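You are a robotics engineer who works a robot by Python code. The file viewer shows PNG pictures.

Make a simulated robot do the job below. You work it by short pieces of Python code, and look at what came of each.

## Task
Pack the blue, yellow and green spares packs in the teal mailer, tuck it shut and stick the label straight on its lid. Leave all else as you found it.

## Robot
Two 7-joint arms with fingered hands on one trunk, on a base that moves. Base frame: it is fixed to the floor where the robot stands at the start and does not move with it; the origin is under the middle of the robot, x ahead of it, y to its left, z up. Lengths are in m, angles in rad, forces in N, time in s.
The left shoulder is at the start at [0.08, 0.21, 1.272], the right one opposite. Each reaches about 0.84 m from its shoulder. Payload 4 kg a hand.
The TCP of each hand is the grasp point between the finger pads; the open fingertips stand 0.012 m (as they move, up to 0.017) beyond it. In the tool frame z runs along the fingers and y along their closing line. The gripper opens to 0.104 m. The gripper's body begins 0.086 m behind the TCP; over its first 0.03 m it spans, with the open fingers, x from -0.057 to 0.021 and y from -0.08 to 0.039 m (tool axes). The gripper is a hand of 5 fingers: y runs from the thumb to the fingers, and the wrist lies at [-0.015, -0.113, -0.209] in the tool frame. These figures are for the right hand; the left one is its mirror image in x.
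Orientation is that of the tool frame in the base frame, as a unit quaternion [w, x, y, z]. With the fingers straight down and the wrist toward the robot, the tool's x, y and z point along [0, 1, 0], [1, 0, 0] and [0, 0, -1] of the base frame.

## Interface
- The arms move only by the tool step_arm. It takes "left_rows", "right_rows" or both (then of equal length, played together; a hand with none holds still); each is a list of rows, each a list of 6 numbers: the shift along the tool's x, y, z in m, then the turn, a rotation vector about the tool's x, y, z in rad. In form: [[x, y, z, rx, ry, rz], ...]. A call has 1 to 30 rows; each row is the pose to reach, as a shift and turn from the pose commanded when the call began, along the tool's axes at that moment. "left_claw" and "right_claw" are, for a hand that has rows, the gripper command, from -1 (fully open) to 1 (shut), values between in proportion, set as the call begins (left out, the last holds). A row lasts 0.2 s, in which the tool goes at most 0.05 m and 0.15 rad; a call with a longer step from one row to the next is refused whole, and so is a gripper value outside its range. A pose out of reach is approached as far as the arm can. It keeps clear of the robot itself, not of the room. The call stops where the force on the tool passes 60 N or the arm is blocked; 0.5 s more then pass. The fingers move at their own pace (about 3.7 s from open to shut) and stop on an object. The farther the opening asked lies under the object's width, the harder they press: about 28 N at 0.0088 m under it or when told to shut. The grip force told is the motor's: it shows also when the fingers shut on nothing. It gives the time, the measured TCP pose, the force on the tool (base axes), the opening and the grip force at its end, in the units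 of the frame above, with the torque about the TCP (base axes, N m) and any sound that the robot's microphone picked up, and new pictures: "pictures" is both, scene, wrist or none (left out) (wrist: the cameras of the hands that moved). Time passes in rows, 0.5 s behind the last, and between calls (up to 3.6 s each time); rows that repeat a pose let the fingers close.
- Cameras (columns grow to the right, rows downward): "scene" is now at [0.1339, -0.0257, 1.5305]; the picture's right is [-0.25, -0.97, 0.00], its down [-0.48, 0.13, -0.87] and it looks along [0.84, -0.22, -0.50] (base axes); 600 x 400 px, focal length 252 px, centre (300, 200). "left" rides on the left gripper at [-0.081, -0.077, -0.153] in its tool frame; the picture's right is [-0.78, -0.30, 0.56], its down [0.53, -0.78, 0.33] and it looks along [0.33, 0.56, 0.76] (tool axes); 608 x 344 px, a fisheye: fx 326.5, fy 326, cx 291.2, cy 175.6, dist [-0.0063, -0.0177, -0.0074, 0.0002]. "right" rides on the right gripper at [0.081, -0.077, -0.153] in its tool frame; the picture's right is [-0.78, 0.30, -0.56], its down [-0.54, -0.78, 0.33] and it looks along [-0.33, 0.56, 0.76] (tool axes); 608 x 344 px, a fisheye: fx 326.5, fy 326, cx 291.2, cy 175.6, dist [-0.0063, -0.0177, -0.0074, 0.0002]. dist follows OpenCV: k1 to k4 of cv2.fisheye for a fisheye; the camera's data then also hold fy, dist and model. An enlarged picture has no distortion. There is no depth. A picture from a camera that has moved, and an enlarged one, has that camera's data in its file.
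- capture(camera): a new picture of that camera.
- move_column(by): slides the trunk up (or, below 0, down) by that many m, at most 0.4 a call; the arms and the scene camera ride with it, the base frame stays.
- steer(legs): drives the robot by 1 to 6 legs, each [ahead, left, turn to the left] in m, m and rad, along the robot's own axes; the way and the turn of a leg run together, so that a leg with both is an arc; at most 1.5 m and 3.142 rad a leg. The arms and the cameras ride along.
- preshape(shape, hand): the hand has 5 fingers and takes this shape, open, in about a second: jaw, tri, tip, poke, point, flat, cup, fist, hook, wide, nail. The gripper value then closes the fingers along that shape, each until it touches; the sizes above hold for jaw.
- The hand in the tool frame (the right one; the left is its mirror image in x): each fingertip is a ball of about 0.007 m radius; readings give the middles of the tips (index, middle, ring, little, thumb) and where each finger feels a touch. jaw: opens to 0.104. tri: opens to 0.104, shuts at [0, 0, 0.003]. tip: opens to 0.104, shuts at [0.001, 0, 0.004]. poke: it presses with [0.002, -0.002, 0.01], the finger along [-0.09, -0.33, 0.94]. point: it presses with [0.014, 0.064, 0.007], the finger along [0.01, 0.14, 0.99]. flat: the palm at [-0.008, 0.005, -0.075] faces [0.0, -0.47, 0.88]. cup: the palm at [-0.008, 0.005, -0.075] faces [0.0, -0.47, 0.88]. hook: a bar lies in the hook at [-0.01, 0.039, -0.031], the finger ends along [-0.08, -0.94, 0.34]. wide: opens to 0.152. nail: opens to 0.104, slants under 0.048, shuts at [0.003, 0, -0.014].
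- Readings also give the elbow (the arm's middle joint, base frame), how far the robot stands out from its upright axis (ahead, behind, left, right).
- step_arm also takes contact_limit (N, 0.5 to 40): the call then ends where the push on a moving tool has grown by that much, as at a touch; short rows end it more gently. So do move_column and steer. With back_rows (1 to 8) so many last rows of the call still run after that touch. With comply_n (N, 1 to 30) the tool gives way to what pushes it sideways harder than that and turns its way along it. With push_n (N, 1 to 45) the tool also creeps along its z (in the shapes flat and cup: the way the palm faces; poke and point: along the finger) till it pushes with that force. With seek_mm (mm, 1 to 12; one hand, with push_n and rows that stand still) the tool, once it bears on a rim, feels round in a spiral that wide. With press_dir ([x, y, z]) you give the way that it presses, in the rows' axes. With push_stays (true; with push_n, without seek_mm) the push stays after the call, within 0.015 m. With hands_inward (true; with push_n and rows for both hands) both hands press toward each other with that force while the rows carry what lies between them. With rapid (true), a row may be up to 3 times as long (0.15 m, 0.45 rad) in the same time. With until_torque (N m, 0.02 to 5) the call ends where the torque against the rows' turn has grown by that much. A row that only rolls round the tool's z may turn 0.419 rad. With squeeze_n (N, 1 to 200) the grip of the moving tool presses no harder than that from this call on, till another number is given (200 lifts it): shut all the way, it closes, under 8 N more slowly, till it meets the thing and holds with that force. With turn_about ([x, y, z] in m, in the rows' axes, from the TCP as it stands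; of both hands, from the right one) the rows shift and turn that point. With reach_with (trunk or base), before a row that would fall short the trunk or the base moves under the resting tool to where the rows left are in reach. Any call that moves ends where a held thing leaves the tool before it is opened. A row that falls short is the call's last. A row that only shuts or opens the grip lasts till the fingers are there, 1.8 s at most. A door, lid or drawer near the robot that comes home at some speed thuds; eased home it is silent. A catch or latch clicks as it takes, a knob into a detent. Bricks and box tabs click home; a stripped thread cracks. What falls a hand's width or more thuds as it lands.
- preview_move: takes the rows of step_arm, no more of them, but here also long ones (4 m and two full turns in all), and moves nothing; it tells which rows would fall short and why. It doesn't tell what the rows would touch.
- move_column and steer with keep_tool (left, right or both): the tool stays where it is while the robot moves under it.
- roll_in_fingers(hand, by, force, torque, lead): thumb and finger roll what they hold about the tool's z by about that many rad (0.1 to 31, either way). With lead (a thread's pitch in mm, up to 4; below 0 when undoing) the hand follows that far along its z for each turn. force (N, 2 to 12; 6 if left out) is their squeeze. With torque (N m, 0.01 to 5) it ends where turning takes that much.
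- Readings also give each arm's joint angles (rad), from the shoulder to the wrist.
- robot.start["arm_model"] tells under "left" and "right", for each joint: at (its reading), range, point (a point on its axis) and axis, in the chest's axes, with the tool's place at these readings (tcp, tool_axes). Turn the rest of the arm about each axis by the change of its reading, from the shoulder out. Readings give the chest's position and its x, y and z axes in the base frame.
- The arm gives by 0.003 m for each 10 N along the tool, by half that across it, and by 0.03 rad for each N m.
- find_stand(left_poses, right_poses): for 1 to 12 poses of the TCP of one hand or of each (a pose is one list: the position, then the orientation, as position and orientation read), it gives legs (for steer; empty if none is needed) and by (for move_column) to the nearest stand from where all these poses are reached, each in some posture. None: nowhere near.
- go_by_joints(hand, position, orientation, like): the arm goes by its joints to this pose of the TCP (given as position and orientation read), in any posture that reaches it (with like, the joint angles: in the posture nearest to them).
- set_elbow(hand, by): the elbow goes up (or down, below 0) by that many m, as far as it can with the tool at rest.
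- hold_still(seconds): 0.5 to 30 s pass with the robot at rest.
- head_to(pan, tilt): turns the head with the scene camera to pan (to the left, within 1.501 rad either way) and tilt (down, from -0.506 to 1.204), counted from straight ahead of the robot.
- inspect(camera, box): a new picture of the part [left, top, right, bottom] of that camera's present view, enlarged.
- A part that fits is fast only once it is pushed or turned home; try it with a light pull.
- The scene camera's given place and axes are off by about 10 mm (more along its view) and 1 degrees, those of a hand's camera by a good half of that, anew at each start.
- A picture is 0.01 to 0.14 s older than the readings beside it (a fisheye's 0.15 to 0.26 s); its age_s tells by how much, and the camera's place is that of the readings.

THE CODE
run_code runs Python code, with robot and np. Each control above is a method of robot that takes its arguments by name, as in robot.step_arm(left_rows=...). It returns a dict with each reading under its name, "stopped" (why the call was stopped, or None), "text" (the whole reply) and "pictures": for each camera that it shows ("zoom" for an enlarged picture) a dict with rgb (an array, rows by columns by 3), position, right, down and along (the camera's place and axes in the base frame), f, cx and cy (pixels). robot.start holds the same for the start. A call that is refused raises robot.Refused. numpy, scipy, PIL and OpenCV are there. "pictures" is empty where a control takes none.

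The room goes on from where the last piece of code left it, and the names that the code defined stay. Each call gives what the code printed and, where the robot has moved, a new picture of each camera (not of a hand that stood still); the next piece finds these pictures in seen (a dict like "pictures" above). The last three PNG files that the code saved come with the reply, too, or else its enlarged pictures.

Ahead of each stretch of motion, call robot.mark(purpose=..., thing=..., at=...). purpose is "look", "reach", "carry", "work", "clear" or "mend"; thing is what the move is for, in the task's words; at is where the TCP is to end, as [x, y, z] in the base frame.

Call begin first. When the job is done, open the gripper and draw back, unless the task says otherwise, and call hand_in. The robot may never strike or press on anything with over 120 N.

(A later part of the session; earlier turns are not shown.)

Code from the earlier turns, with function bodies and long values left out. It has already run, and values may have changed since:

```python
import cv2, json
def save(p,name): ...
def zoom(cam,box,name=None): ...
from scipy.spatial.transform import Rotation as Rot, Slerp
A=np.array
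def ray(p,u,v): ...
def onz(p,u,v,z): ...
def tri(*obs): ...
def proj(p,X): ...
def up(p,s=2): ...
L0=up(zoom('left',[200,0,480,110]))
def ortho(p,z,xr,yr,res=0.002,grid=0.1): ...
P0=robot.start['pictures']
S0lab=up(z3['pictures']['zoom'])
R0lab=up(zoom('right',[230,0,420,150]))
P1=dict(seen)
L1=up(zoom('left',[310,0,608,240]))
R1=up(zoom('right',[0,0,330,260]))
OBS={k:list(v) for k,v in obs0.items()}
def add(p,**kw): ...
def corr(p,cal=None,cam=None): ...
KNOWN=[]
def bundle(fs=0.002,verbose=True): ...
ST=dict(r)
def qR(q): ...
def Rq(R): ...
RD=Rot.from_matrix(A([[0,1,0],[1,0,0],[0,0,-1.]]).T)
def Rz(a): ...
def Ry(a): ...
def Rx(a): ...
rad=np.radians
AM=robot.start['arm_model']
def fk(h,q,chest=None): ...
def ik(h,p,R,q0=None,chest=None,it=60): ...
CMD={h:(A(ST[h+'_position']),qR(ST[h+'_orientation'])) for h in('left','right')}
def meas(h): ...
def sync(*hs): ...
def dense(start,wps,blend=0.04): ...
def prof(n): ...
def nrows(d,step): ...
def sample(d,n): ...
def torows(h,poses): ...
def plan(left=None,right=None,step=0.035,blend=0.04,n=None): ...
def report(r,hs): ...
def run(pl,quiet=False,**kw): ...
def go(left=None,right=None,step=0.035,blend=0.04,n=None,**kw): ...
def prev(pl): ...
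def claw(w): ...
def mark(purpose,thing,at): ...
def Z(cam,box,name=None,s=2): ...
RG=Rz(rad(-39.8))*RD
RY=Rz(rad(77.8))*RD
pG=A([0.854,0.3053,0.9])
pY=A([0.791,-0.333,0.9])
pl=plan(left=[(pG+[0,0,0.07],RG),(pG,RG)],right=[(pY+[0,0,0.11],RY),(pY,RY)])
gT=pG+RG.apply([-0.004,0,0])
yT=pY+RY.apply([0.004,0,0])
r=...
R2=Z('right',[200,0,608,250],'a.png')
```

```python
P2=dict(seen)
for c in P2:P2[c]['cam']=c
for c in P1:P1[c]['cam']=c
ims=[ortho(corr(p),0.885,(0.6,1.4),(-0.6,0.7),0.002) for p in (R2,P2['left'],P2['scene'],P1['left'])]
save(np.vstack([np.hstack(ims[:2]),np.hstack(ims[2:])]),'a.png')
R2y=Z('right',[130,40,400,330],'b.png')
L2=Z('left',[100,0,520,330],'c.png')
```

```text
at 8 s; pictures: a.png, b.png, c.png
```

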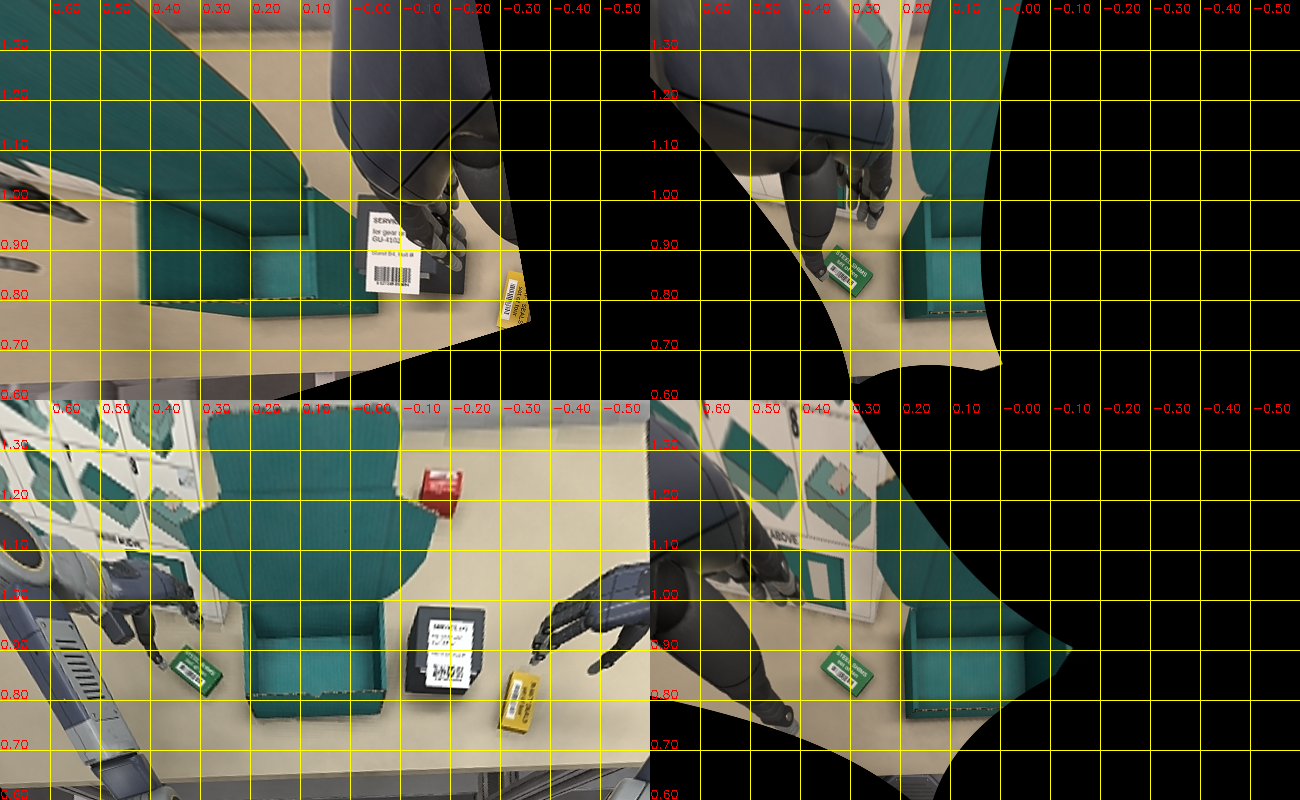

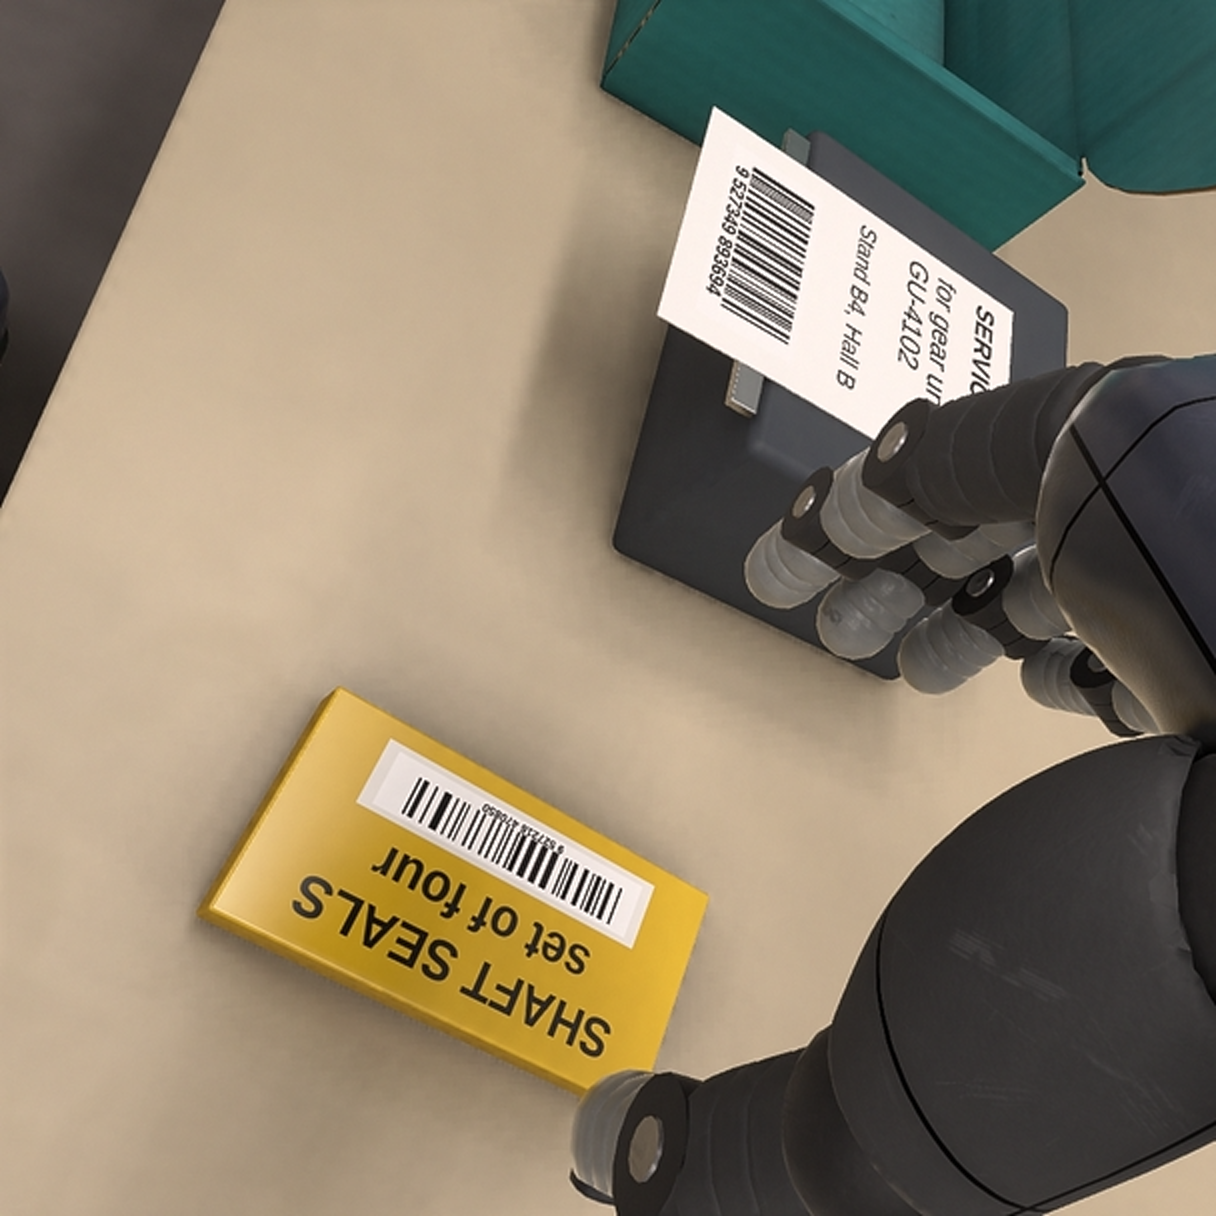

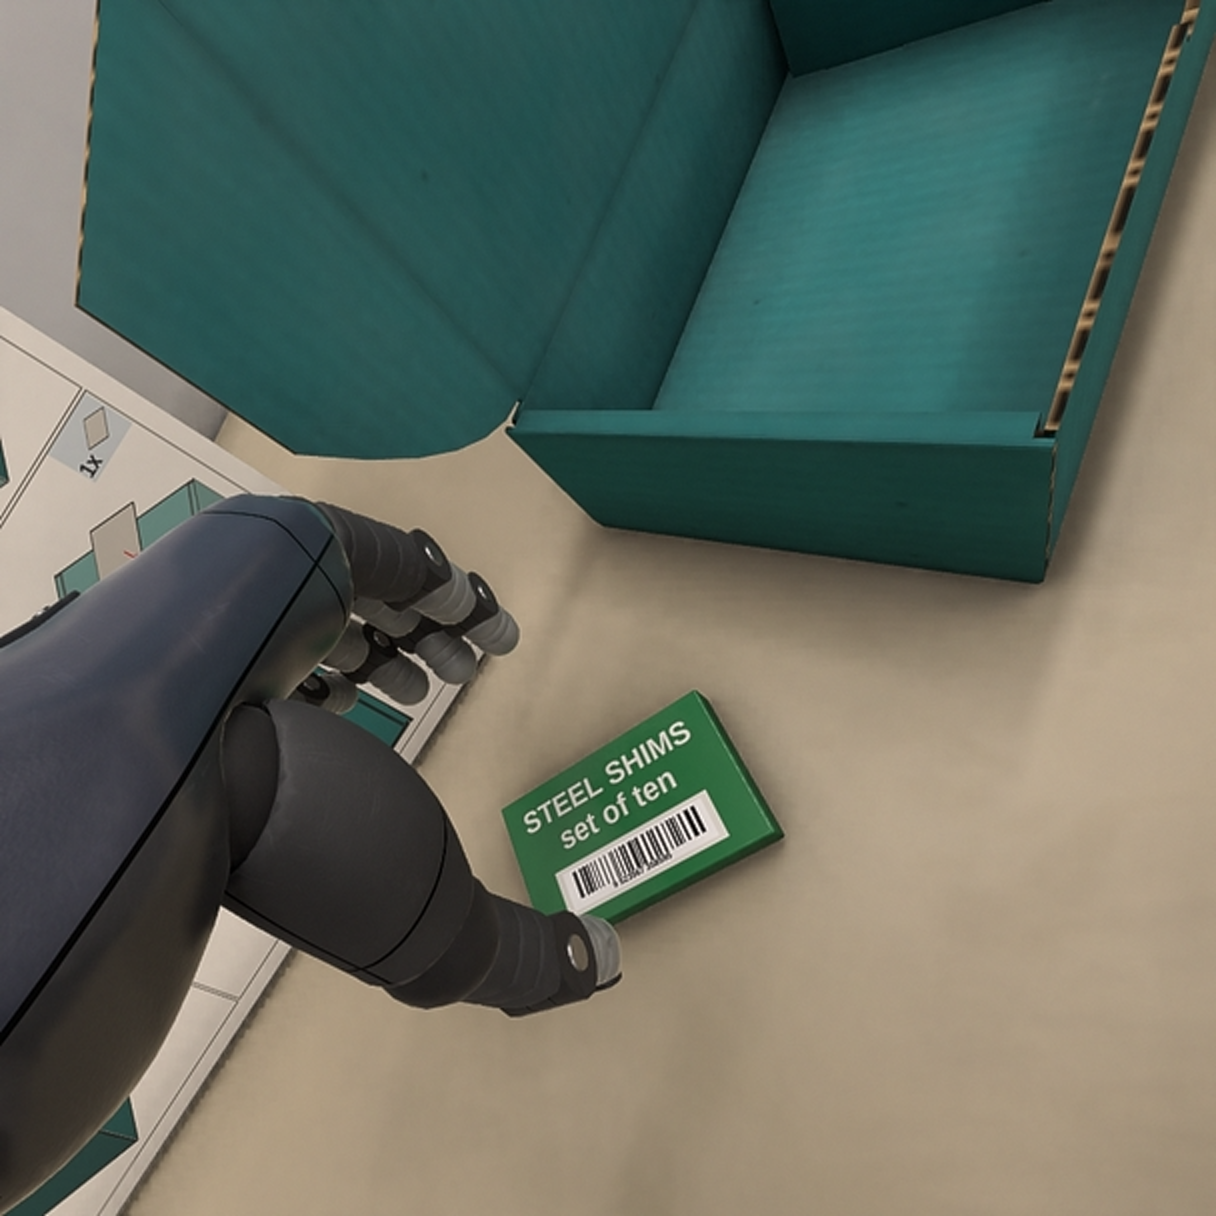

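```python
a=Z('right',[360,40,480,130],s=1);b=Z('left',[140,50,330,130],s=1)
save(np.hstack([a['rgb'],b['rgb']]),'a.png')
S2=Z('scene',[320,170,490,285],'b.png')
c=Z('scene',[0,80,300,380],s=1);d=Z('scene',[100,280,500,400],s=1)
save(np.vstack([np.hstack([c['rgb'],d['rgb']]),cv2.resize(P0['scene']['rgb'],None,fx=2,fy=2,interpolation=cv2.INTER_CUBIC)]),'c.png')
```

```text
at 8 s; pictures: a.png, b.png, c.png
```

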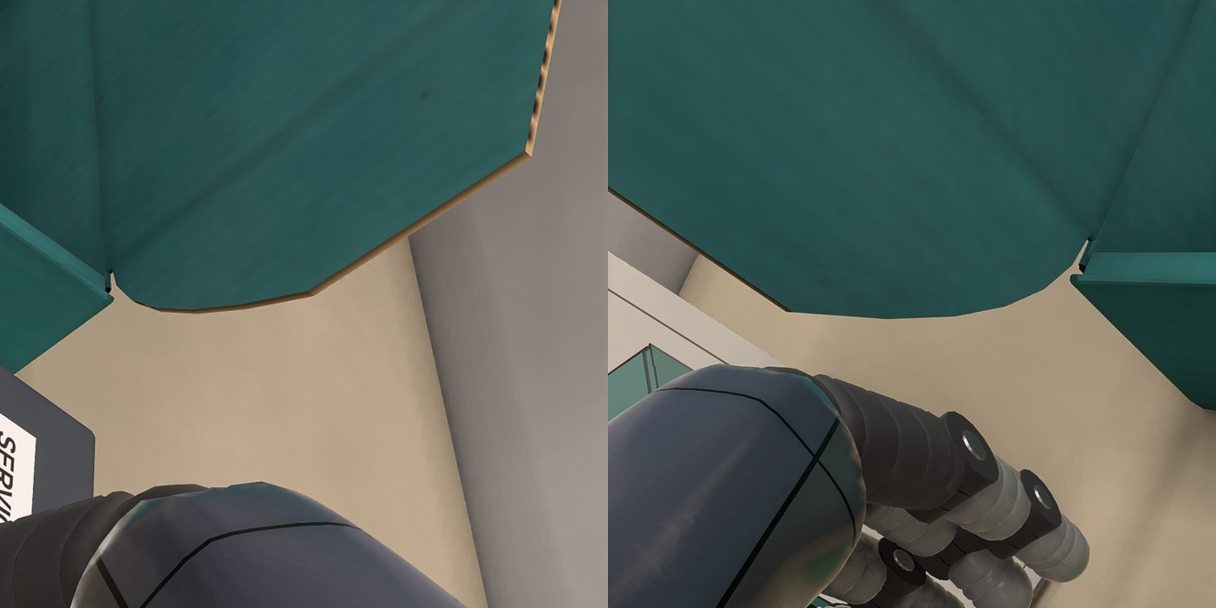

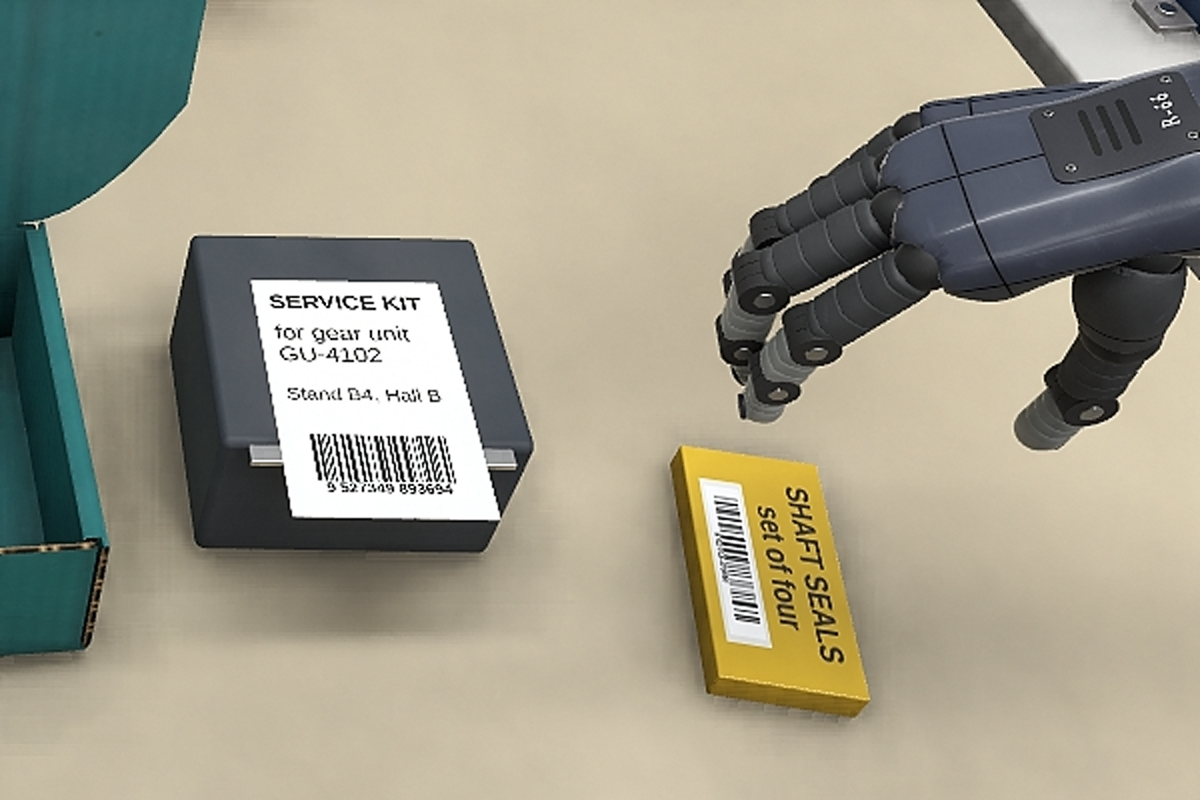

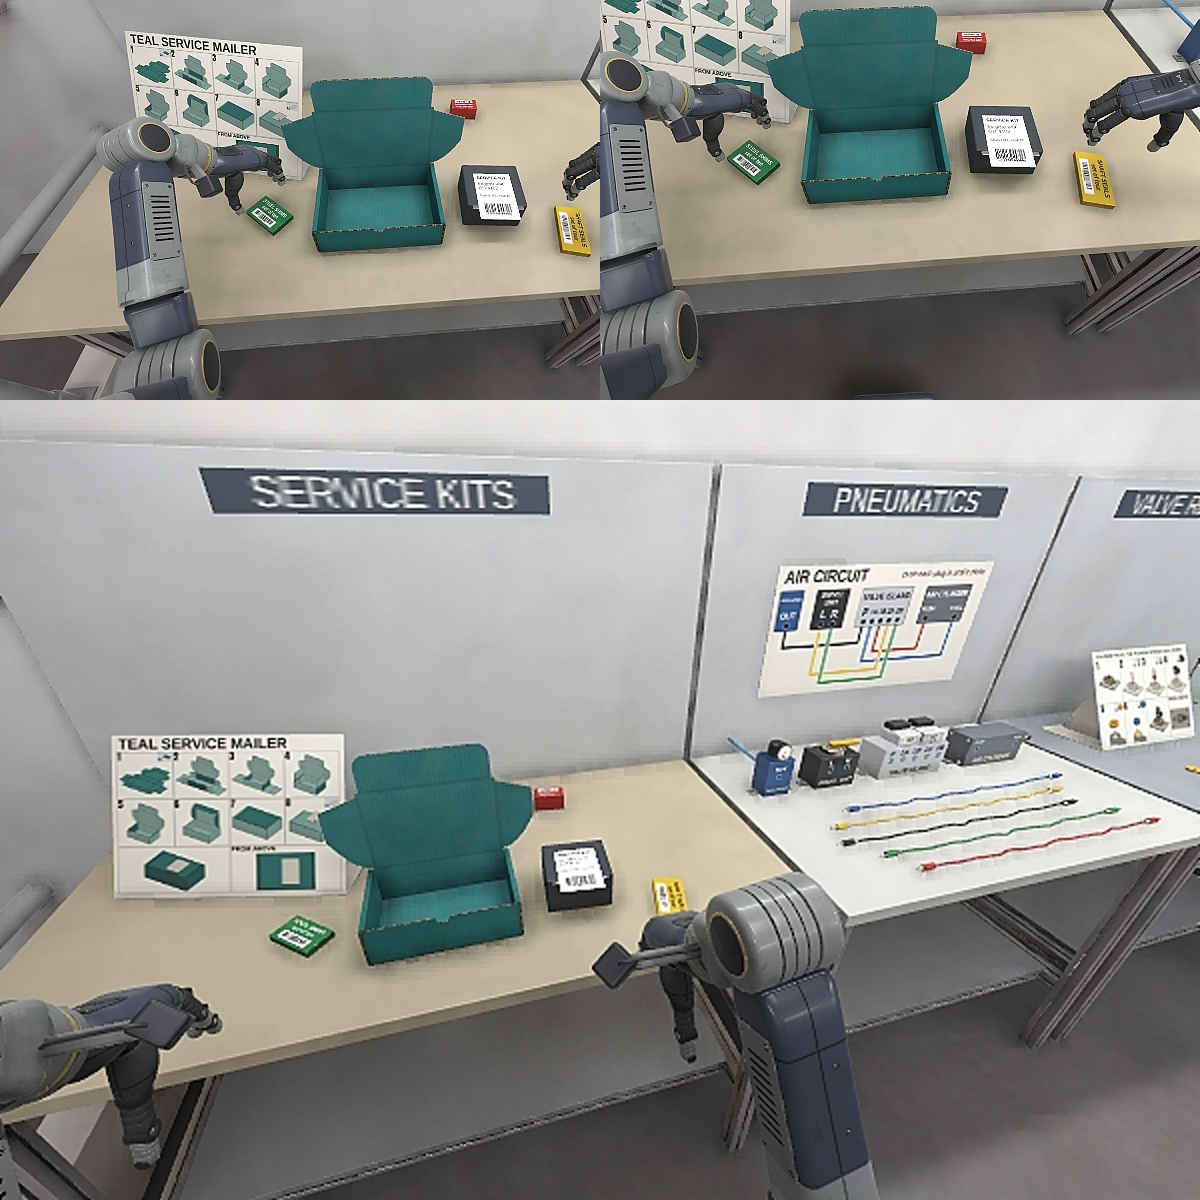

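```python
a=Z('left',[160,65,230,110],s=1)
save(a,'a.png')
add(S2,lab1=(251,280),lab2=(439,282),lab3=(500,520),lab4=(292,517),y1=(682,446),y2=(815,463),y3=(869,703),y4=(720,680),y4b=(707,693),y3b=(853,717),FRtop=(97,545),earR2=(187,101),dotE=(98,33))
add(R2y,lab4=(715,107),lab3=(658,315),lab1=(1013,313),y1=(708,895),y4=(341,688),y3=(209,909),y3b=(198,914),FRbot=(602,87))
add(L2,earLtip=(77,304),earL2=(296,454),dotA=(424,177),inBR=(790,75),g1=(502,810),g2=(695,690),g3=(774,832),g3b=(784,836))
add(R2,lab4=(177,841),lab3=(153,926),earRtip=(495,814),earR2=(410,868),lidR=(524,713),lidL=(465,558),earLtip=(420,561),FLtop=(205,602),dotE=(453,792),dotT=(590,584),inBL=(275,755))
PT=bundle()
```

```text
scene [-0.0019 -0.0009  0.0018 -0.0143 -0.0002 -0.0049  0.0006] [0.0012 0.0015 0.0026 0.0024 0.0014 0.0012 0.002 ]
left [-0.001  -0.0023  0.0002  0.0005  0.0016  0.009  -0.0009] [0.0017 0.0011 0.002  0.0014 0.0017 0.0014 0.0019]
right [ 0.002  -0.0035  0.0071  0.0059 -0.011   0.0037 -0.0004] [0.0015 0.001  0.0021 0.0014 0.0019 0.0013 0.0019]
FLbot [0.7648 0.1898 0.8881] [0.0011 0.0007 0.0029] [1.1, 0.7, 1.2, 2.7]
FLtop [0.7658 0.1875 0.9619] [0.0008 0.0007 0.0027] [3.4, 2.2, 0.9, 1.3, 0.7]
FRbot [ 0.7737 -0.0548  0.8853] [0.0006 0.0005 0.0027] [0.4, 2.1, 2.4, 0.6, 2.0, 2.7]
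FRtop [ 0.7745 -0.0531  0.9586] [0.0009 0.0005 0.0027] [2.5, 1.5, 0.5, 1.4, 1.2]
notchL [0.7693 0.0784 0.9599] [0.0007 0.0006 0.0026] [1.8, 0.6, 0.6, 1.5, 0.5]
notchR [0.7699 0.056  0.9598] [0.0007 0.0006 0.0027] [1.9, 0.9, 2.7, 0.9, 0.3]
inBR [ 0.9268 -0.0417  0.8896] [0.0011 0.0009 0.0028] [1.5, 2.6, 1.2, 1.3, 3.0]
inBL [0.9176 0.1872 0.8936] [0.0014 0.0011 0.003 ] [1.2, 3.8, 1.9, 4.5, 1.1]
hingeL [0.9243 0.1858 0.9613] [0.0021 0.0008 0.003 ] [0.9, 1.7, 1.3, 3.7]
hingeR [ 0.9294 -0.0412  0.9626] [0.0021 0.0007 0.0031] [1.7, 2.5, 0.5, 1.6]
earLtip [0.9211 0.2468 1.0861] [0.0011 0.0008 0.0027] [1.7, 0.8, 0.2, 2.3, 1.8, 2.1]
earRtip [ 0.9336 -0.1033  1.0838] [0.0013 0.0007 0.0027] [0.1, 0.8, 1.3, 2.0, 1.3]
earR2 [ 0.9323 -0.1032  1.0266] [0.0007 0.0006 0.0026] [3.4, 1.9, 1.5, 0.9, 0.6, 2.3, 1.4]
g1 [0.9039 0.3241 0.9003] [0.0025 0.0012 0.004 ] [0.8, 0.4, 1.2, 0.4]
g2 [0.8489 0.2549 0.8984] [0.0011 0.0007 0.0029] [1.5, 0.7, 1.2, 2.1, 0.3]
g3 [0.8073 0.2893 0.8966] [0.0009 0.0008 0.0029] [1.1, 2.1, 1.6, 2.4, 0.3]
g4 [0.863  0.3585 0.8986] [0.0021 0.0013 0.0033] [1.1, 0.3, 0.8, 0.4]
g3b [0.8067 0.2892 0.8874] [0.001  0.0008 0.0029] [1.5, 0.3, 0.7, 0.4]
lab1 [ 0.8976 -0.1328  0.9587] [0.0007 0.0005 0.0027] [1.8, 0.7, 0.6, 2.0, 0.2, 0.1]
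lab2 [ 0.895  -0.2093  0.9576] [0.0022 0.001  0.0031] [1.0, 0.7, 4.6, 3.5]
lab3 [ 0.7792 -0.2019  0.9577] [0.0005 0.0005 0.0026] [1.4, 1.9, 1.7, 0.7, 0.7, 0.3, 1.7]
lab4 [ 0.7833 -0.1259  0.9584] [0.0005 0.0005 0.0026] [0.5, 3.0, 0.8, 0.6, 0.9, 1.9, 0.4]
y1 [ 0.8515 -0.3174  0.8955] [0.0008 0.0005 0.0029] [1.2, 1.5, 0.5, 0.3]
red [ 1.1567 -0.1998  0.8904] [0.0053 0.0014 0.0039] [1.3, 0.7, 0.8]
earL2 [0.9211 0.2473 1.0283] [0.0015 0.0007 0.0028] [0.9, 2.6, 1.3, 1.5, 2.9]
lidL [0.9235 0.1835 1.1154] [0.0013 0.0008 0.0027] [0.9, 1.7, 0.4, 2.8]
lidR [ 0.9315 -0.0402  1.1141] [0.0012 0.0006 0.0027] [0.6, 1.0, 0.8, 1.4, 0.7]
cardBR [0.9537 0.2541 0.8889] [0.0026 0.001  0.0033] [2.3, 0.5, 1.3, 0.8]
dotA [0.9235 0.1583 1.0304] [0.0011 0.0007 0.0027] [1.2, 0.9, 2.1, 0.4, 0.9]
dotE [ 0.9308 -0.0641  1.0663] [0.0007 0.0005 0.0026] [0.9, 0.7, 0.9, 6.7, 0.9, 1.3, 1.3]
dotT [0.9279 0.0203 1.1642] [0.0013 0.0009 0.0027] [1.1, 1.4, 1.7]
cardTR [1.0995 0.2204 1.1503] [0.0049 0.001  0.0029] [0.1, 0.1]
y3 [ 0.7334 -0.3465  0.8937] [0.0006 0.0005 0.0028] [0.0, 0.0]
y4 [ 0.7455 -0.2932  0.8947] [0.0006 0.0006 0.0027] [1.9, 1.1]
y3b [ 0.7337 -0.3461  0.881 ] [0.0006 0.0005 0.0028] [1.5, 0.9]
cost 56.234189661850415
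at 8 s; pictures: a.png
```

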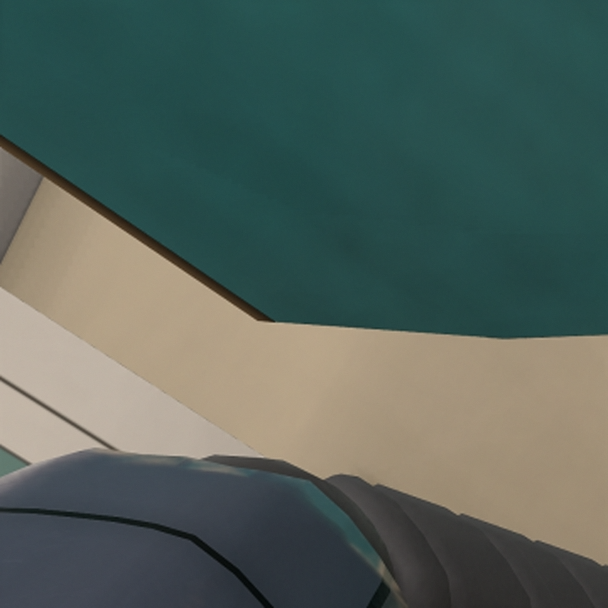

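```python
print(ST['left_fingertips'],ST['right_fingertips'])
pG=np.mean([PT[k] for k in('g1','g2','g3','g4')],0);pY=(PT['y1']+PT['y3'])/2
d=PT['y1']-PT['y4'];print(pG,pY,np.degrees(np.arctan2(d[1],d[0])))
RY=Rz(rad(77.2))*RD
gT=pG+RG.apply([-0.002,0,0]); yT=pY+RY.apply([0.002,0,0])
mark('reach','green and yellow spares packs',[gT[0],gT[1],0.9])
r=go(left=[([gT[0],gT[1],0.911],RG)],right=[([yT[0],yT[1],0.909],RY)],step=0.03)
r=go(left=[([gT[0],gT[1],0.892],RG)],step=0.003,contact_limit=2.5)
print(r['text'])
```

```text
[[-0.0059, 0.0457, 0.004], [0.011, 0.0458, 0.0036], [0.0264, 0.047, 0.0003], [0.0422, 0.0481, -0.0133], [-0.0003, -0.0476, 0.0027]] [[0.0055, 0.0458, 0.0045], [-0.0108, 0.0459, 0.0038], [-0.0268, 0.0472, 0.0001], [-0.0431, 0.0479, -0.0136], [0.0004, -0.0469, 0.0023]]
[0.8558 0.3067 0.8985] [ 0.7924 -0.3319  0.8946] -12.852137618957844
t 9.6 stopped: None ["left joints allow a turn about the tool's z of: [2.094, -3.665]", "right joints allow a turn about the tool's z of: [4.887, -1.571]"] chest z 1.2704
  left [0.8534 0.3056 0.9117] err [-0.0011  0.0004  0.0007] rot [-0.0017  0.0036  0.0001] F [0.0, -0.3, 0.4] T [-0.03, 0.0, 0.01] w 0.0786 grip 0.0 q [0.386, 0.525, -0.089, 1.395, 0.576, -1.531, -0.902] {"left joints allow a turn about the tool's z of": [2.094, -3.665]}
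  right [ 0.7889 -0.3307  0.908 ] err [-0.0016  0.0008 -0.001 ] rot [ 0.004  -0.0004  0.005 ] F [0.6, -0.2, 0.2] T [0.01, -0.01, -0.01] w 0.0783 grip 0.0 q [0.988, 0.864, -0.757, 1.005, 1.208, -1.751, -1.614] {"right joints allow a turn about the tool's z of": [4.887, -1.571]}
t 11.7 stopped: None ["left joints allow a turn about the tool's z of: [1.745, -3.665]"] chest z 1.2704
  left [0.8526 0.3058 0.8936] err [-0.0019  0.0006  0.0016] rot [-0.0017  0.0036  0.0001] F [-0.1, -0.4, -0.6] T [0.0, 0.05, 0.02] w 0.0786 grip 0.0 q [0.386, 0.501, -0.089, 1.361, 0.576, -1.482, -0.934] {"left joints allow a turn about the tool's z of": [1.745, -3.665]}
t: 11.7
left_position: [0.8526, 0.3058, 0.8936]
left_orientation: [0.0, 0.905, 0.424, -0.002]
left_ft_force: [-0.1, -0.4, -0.6]
left_wrist_torque: [0.0, 0.05, 0.02]
left_gripper_width: 0.0786
left_finger_force: 0.0
left_shape: jaw
left_fingertips: [[-0.0059, 0.0457, 0.004], [0.011, 0.0458, 0.0036], [0.0264, 0.047, 0.0003], [0.0422, 0.0481, -0.0133], [-0.0003, -0.0476, 0.0027]]
left_joint angles: [0.386, 0.501, -0.089, 1.361, 0.576, -1.482, -0.934]
left_elbow: [0.5032, 0.3071, 0.9988]
right_position: [0.789, -0.3312, 0.9081]
right_orientation: [0.0, 0.11, 0.994, 0.002]
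right_ft_force: [0.0, -0.2, -0.6]
right_wrist_torque: [0.01, 0.0, 0.0]
right_gripper_width: 0.0783
right_finger_force: 0.0
right_shape: jaw
right_fingertips: [[0.0055, 0.0458, 0.0045], [-0.0108, 0.0459, 0.0038], [-0.0268, 0.0472, 0.0001], [-0.0431, 0.0479, -0.0136], [0.0004, -0.0469, 0.0023]]
right_joint angles: [0.988, 0.866, -0.757, 1.004, 1.21, -1.751, -1.614]
right_elbow: [0.4979, -0.3497, 1.0652]
left joints allow a turn about the tool's z of: [1.745, -3.665]
trunk travel left (down, up): [-0.647, 0.193]
robot x, y, heading: [0.307, 0.0467, 0.001]
stands out: [0.621, 0.27, 0.395, 0.553]
chest position: [0.31, 0.0489, 1.2704]
chest axes: [[1.0, 0.0014, -0.0026], [-0.0014, 1.0, 0.0006], [0.0026, -0.0006, 1.0]]
head pan, tilt: [-0.051, 0.799]
at 12 s; pictures: scene, right, left
```

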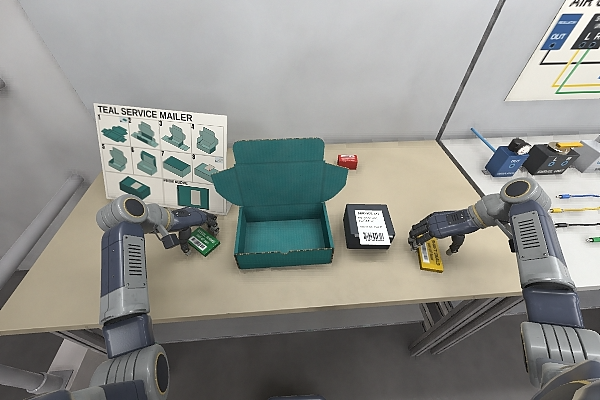

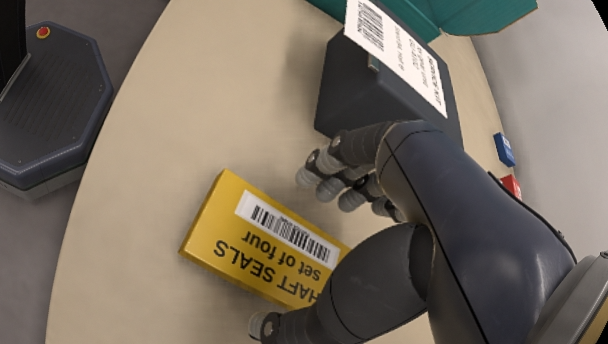

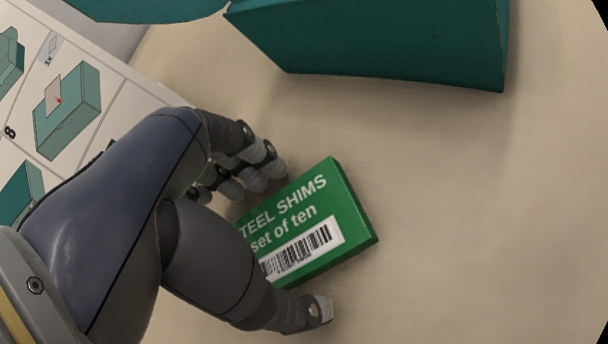

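```python
R3b=Z('right',[470,115,545,205],'a.png')
L3=Z('left',[220,110,400,340],'b.png')
R3y=Z('right',[170,110,400,340],'c.png')
print(onz(corr(seen['right'],cam='right'),505,150,0.89))
```

```text
[ 1.2751 -0.0247  0.89  ]
at 12 s; pictures: a.png, b.png, c.png
```

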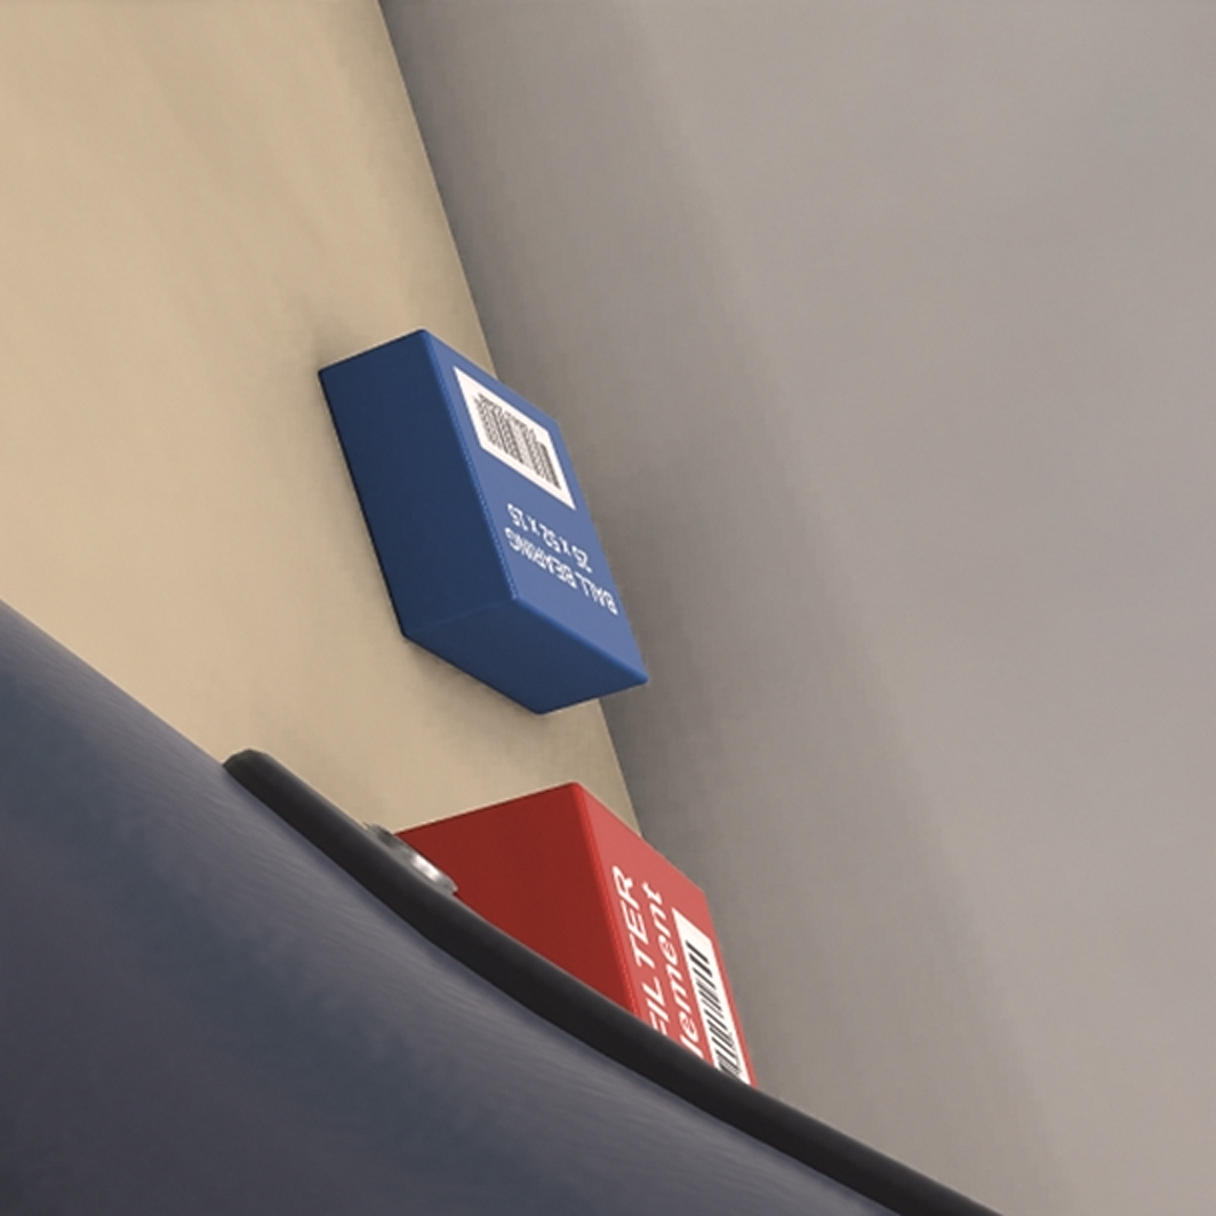

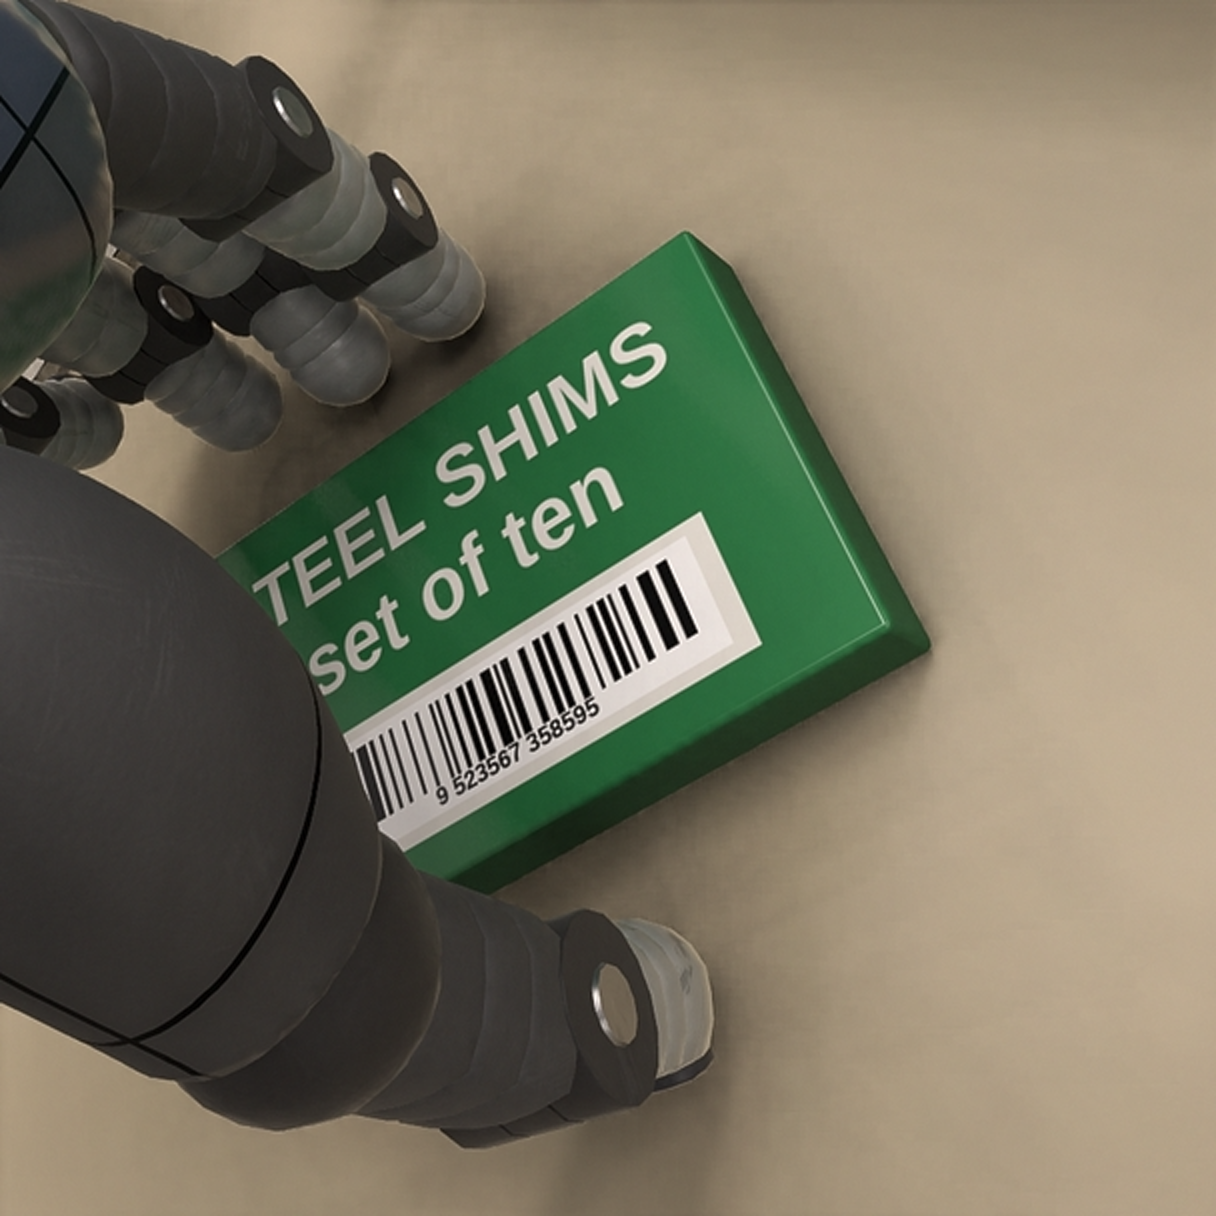

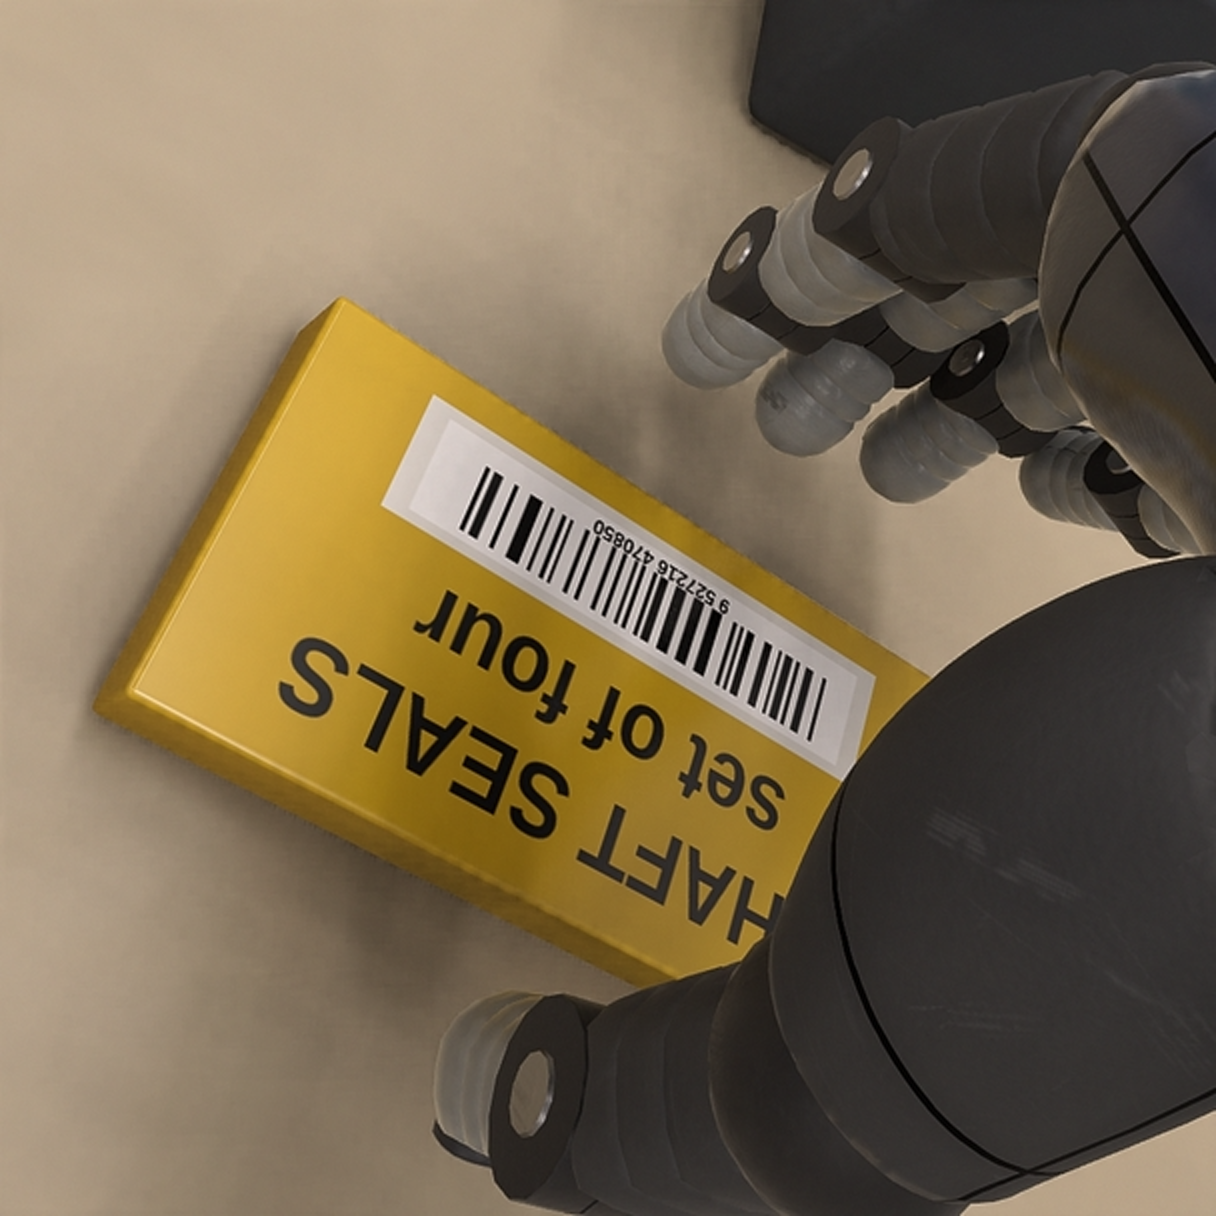

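```python
for pic,h,uv in((L3,'left',[(442,297),(342,360),(236,404)]),(R3y,'right',[(708,342),(804,408),(908,454)])):
    p,R=meas(h)
    for t,(u,v) in zip(ST[h+'_fingertips'],uv):
        X=p+R.apply(t);print(proj(corr(pic),X),proj(pic,X),u,v);KNOWN.append((pic,u,v,X,5.0))
add(L3,g2=(686,230),g3=(887,626),g3b=(932,648))
add(R3y,y4=(343,297),y3=(131,692),y3b=(93,708))
r=go(left=[([gT[0],gT[1],0.885],RG)],step=0.002,contact_limit=2.0)
r=go(right=[([yT[0],yT[1],0.885],RY)],step=0.003,contact_limit=2.0)
```

```text
[[444.0386 314.4267]] [[439.4178 296.1503]] 442 297
[[351.4074 377.7906]] [[346.4343 359.0882]] 342 360
[[255.4736 420.9823]] [[250.2751 401.6457]] 236 404
[[691.6542 338.8496]] [[687.8348 305.7835]] 708 342
[[783.5692 398.0056]] [[776.1453 363.8432]] 804 408
[[885.5646 440.8527]] [[874.2837 405.9275]] 908 454
t 13.1 stopped: stopped in row 4 (left hand): the force on the tool changed by as much as was asked; the commanded pose now lies on the row's line, as far along as the tool got ["left joints allow a turn about the tool's z of: [1.745, -3.665]", "stopped in row 4 (left hand): the force on the tool changed by as much as was asked; the commanded pose now lies on the row's line, as far along as the tool got"] chest z 1.2704
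  left [0.8525 0.3069 0.8908] err [-0.002   0.0017  0.0058] rot [-0.0035  0.0028  0.0001] F [-0.4, 0.4, 1.4] T [-0.02, -0.04, 0.01] w 0.0786 grip 0.0 q [0.386, 0.499, -0.089, 1.36, 0.576, -1.478, -0.935] {'left_touch': [None, [0.0087, 0.0466, 0.0125], None, None, None], "left joints allow a turn about the tool's z of": [1.745, -3.665]}
t 15.4 stopped: stopped in row 9 (right hand): the force on the tool changed by as much as was asked; the commanded pose now lies on the row's line, as far along as the tool got ["right joints allow a turn about the tool's z of: [3.316, -1.571]", "stopped in row 9 (right hand): the force on the tool changed by as much as was asked; the commanded pose now lies on the row's line, as far along as the tool got"] chest z 1.2703
  right [ 0.7904 -0.3326  0.8921] err [-0.0001 -0.0011  0.0071] rot [ 0.004  -0.0004  0.005 ] F [0.7, 0.7, 0.1] T [-0.03, -0.04, 0.0] w 0.0782 grip 0.0 q [0.981, 0.85, -0.759, 0.969, 1.194, -1.723, -1.649] {"right joints allow a turn about the tool's z of": [3.316, -1.571]}
at 15 s; pictures: scene, right
```

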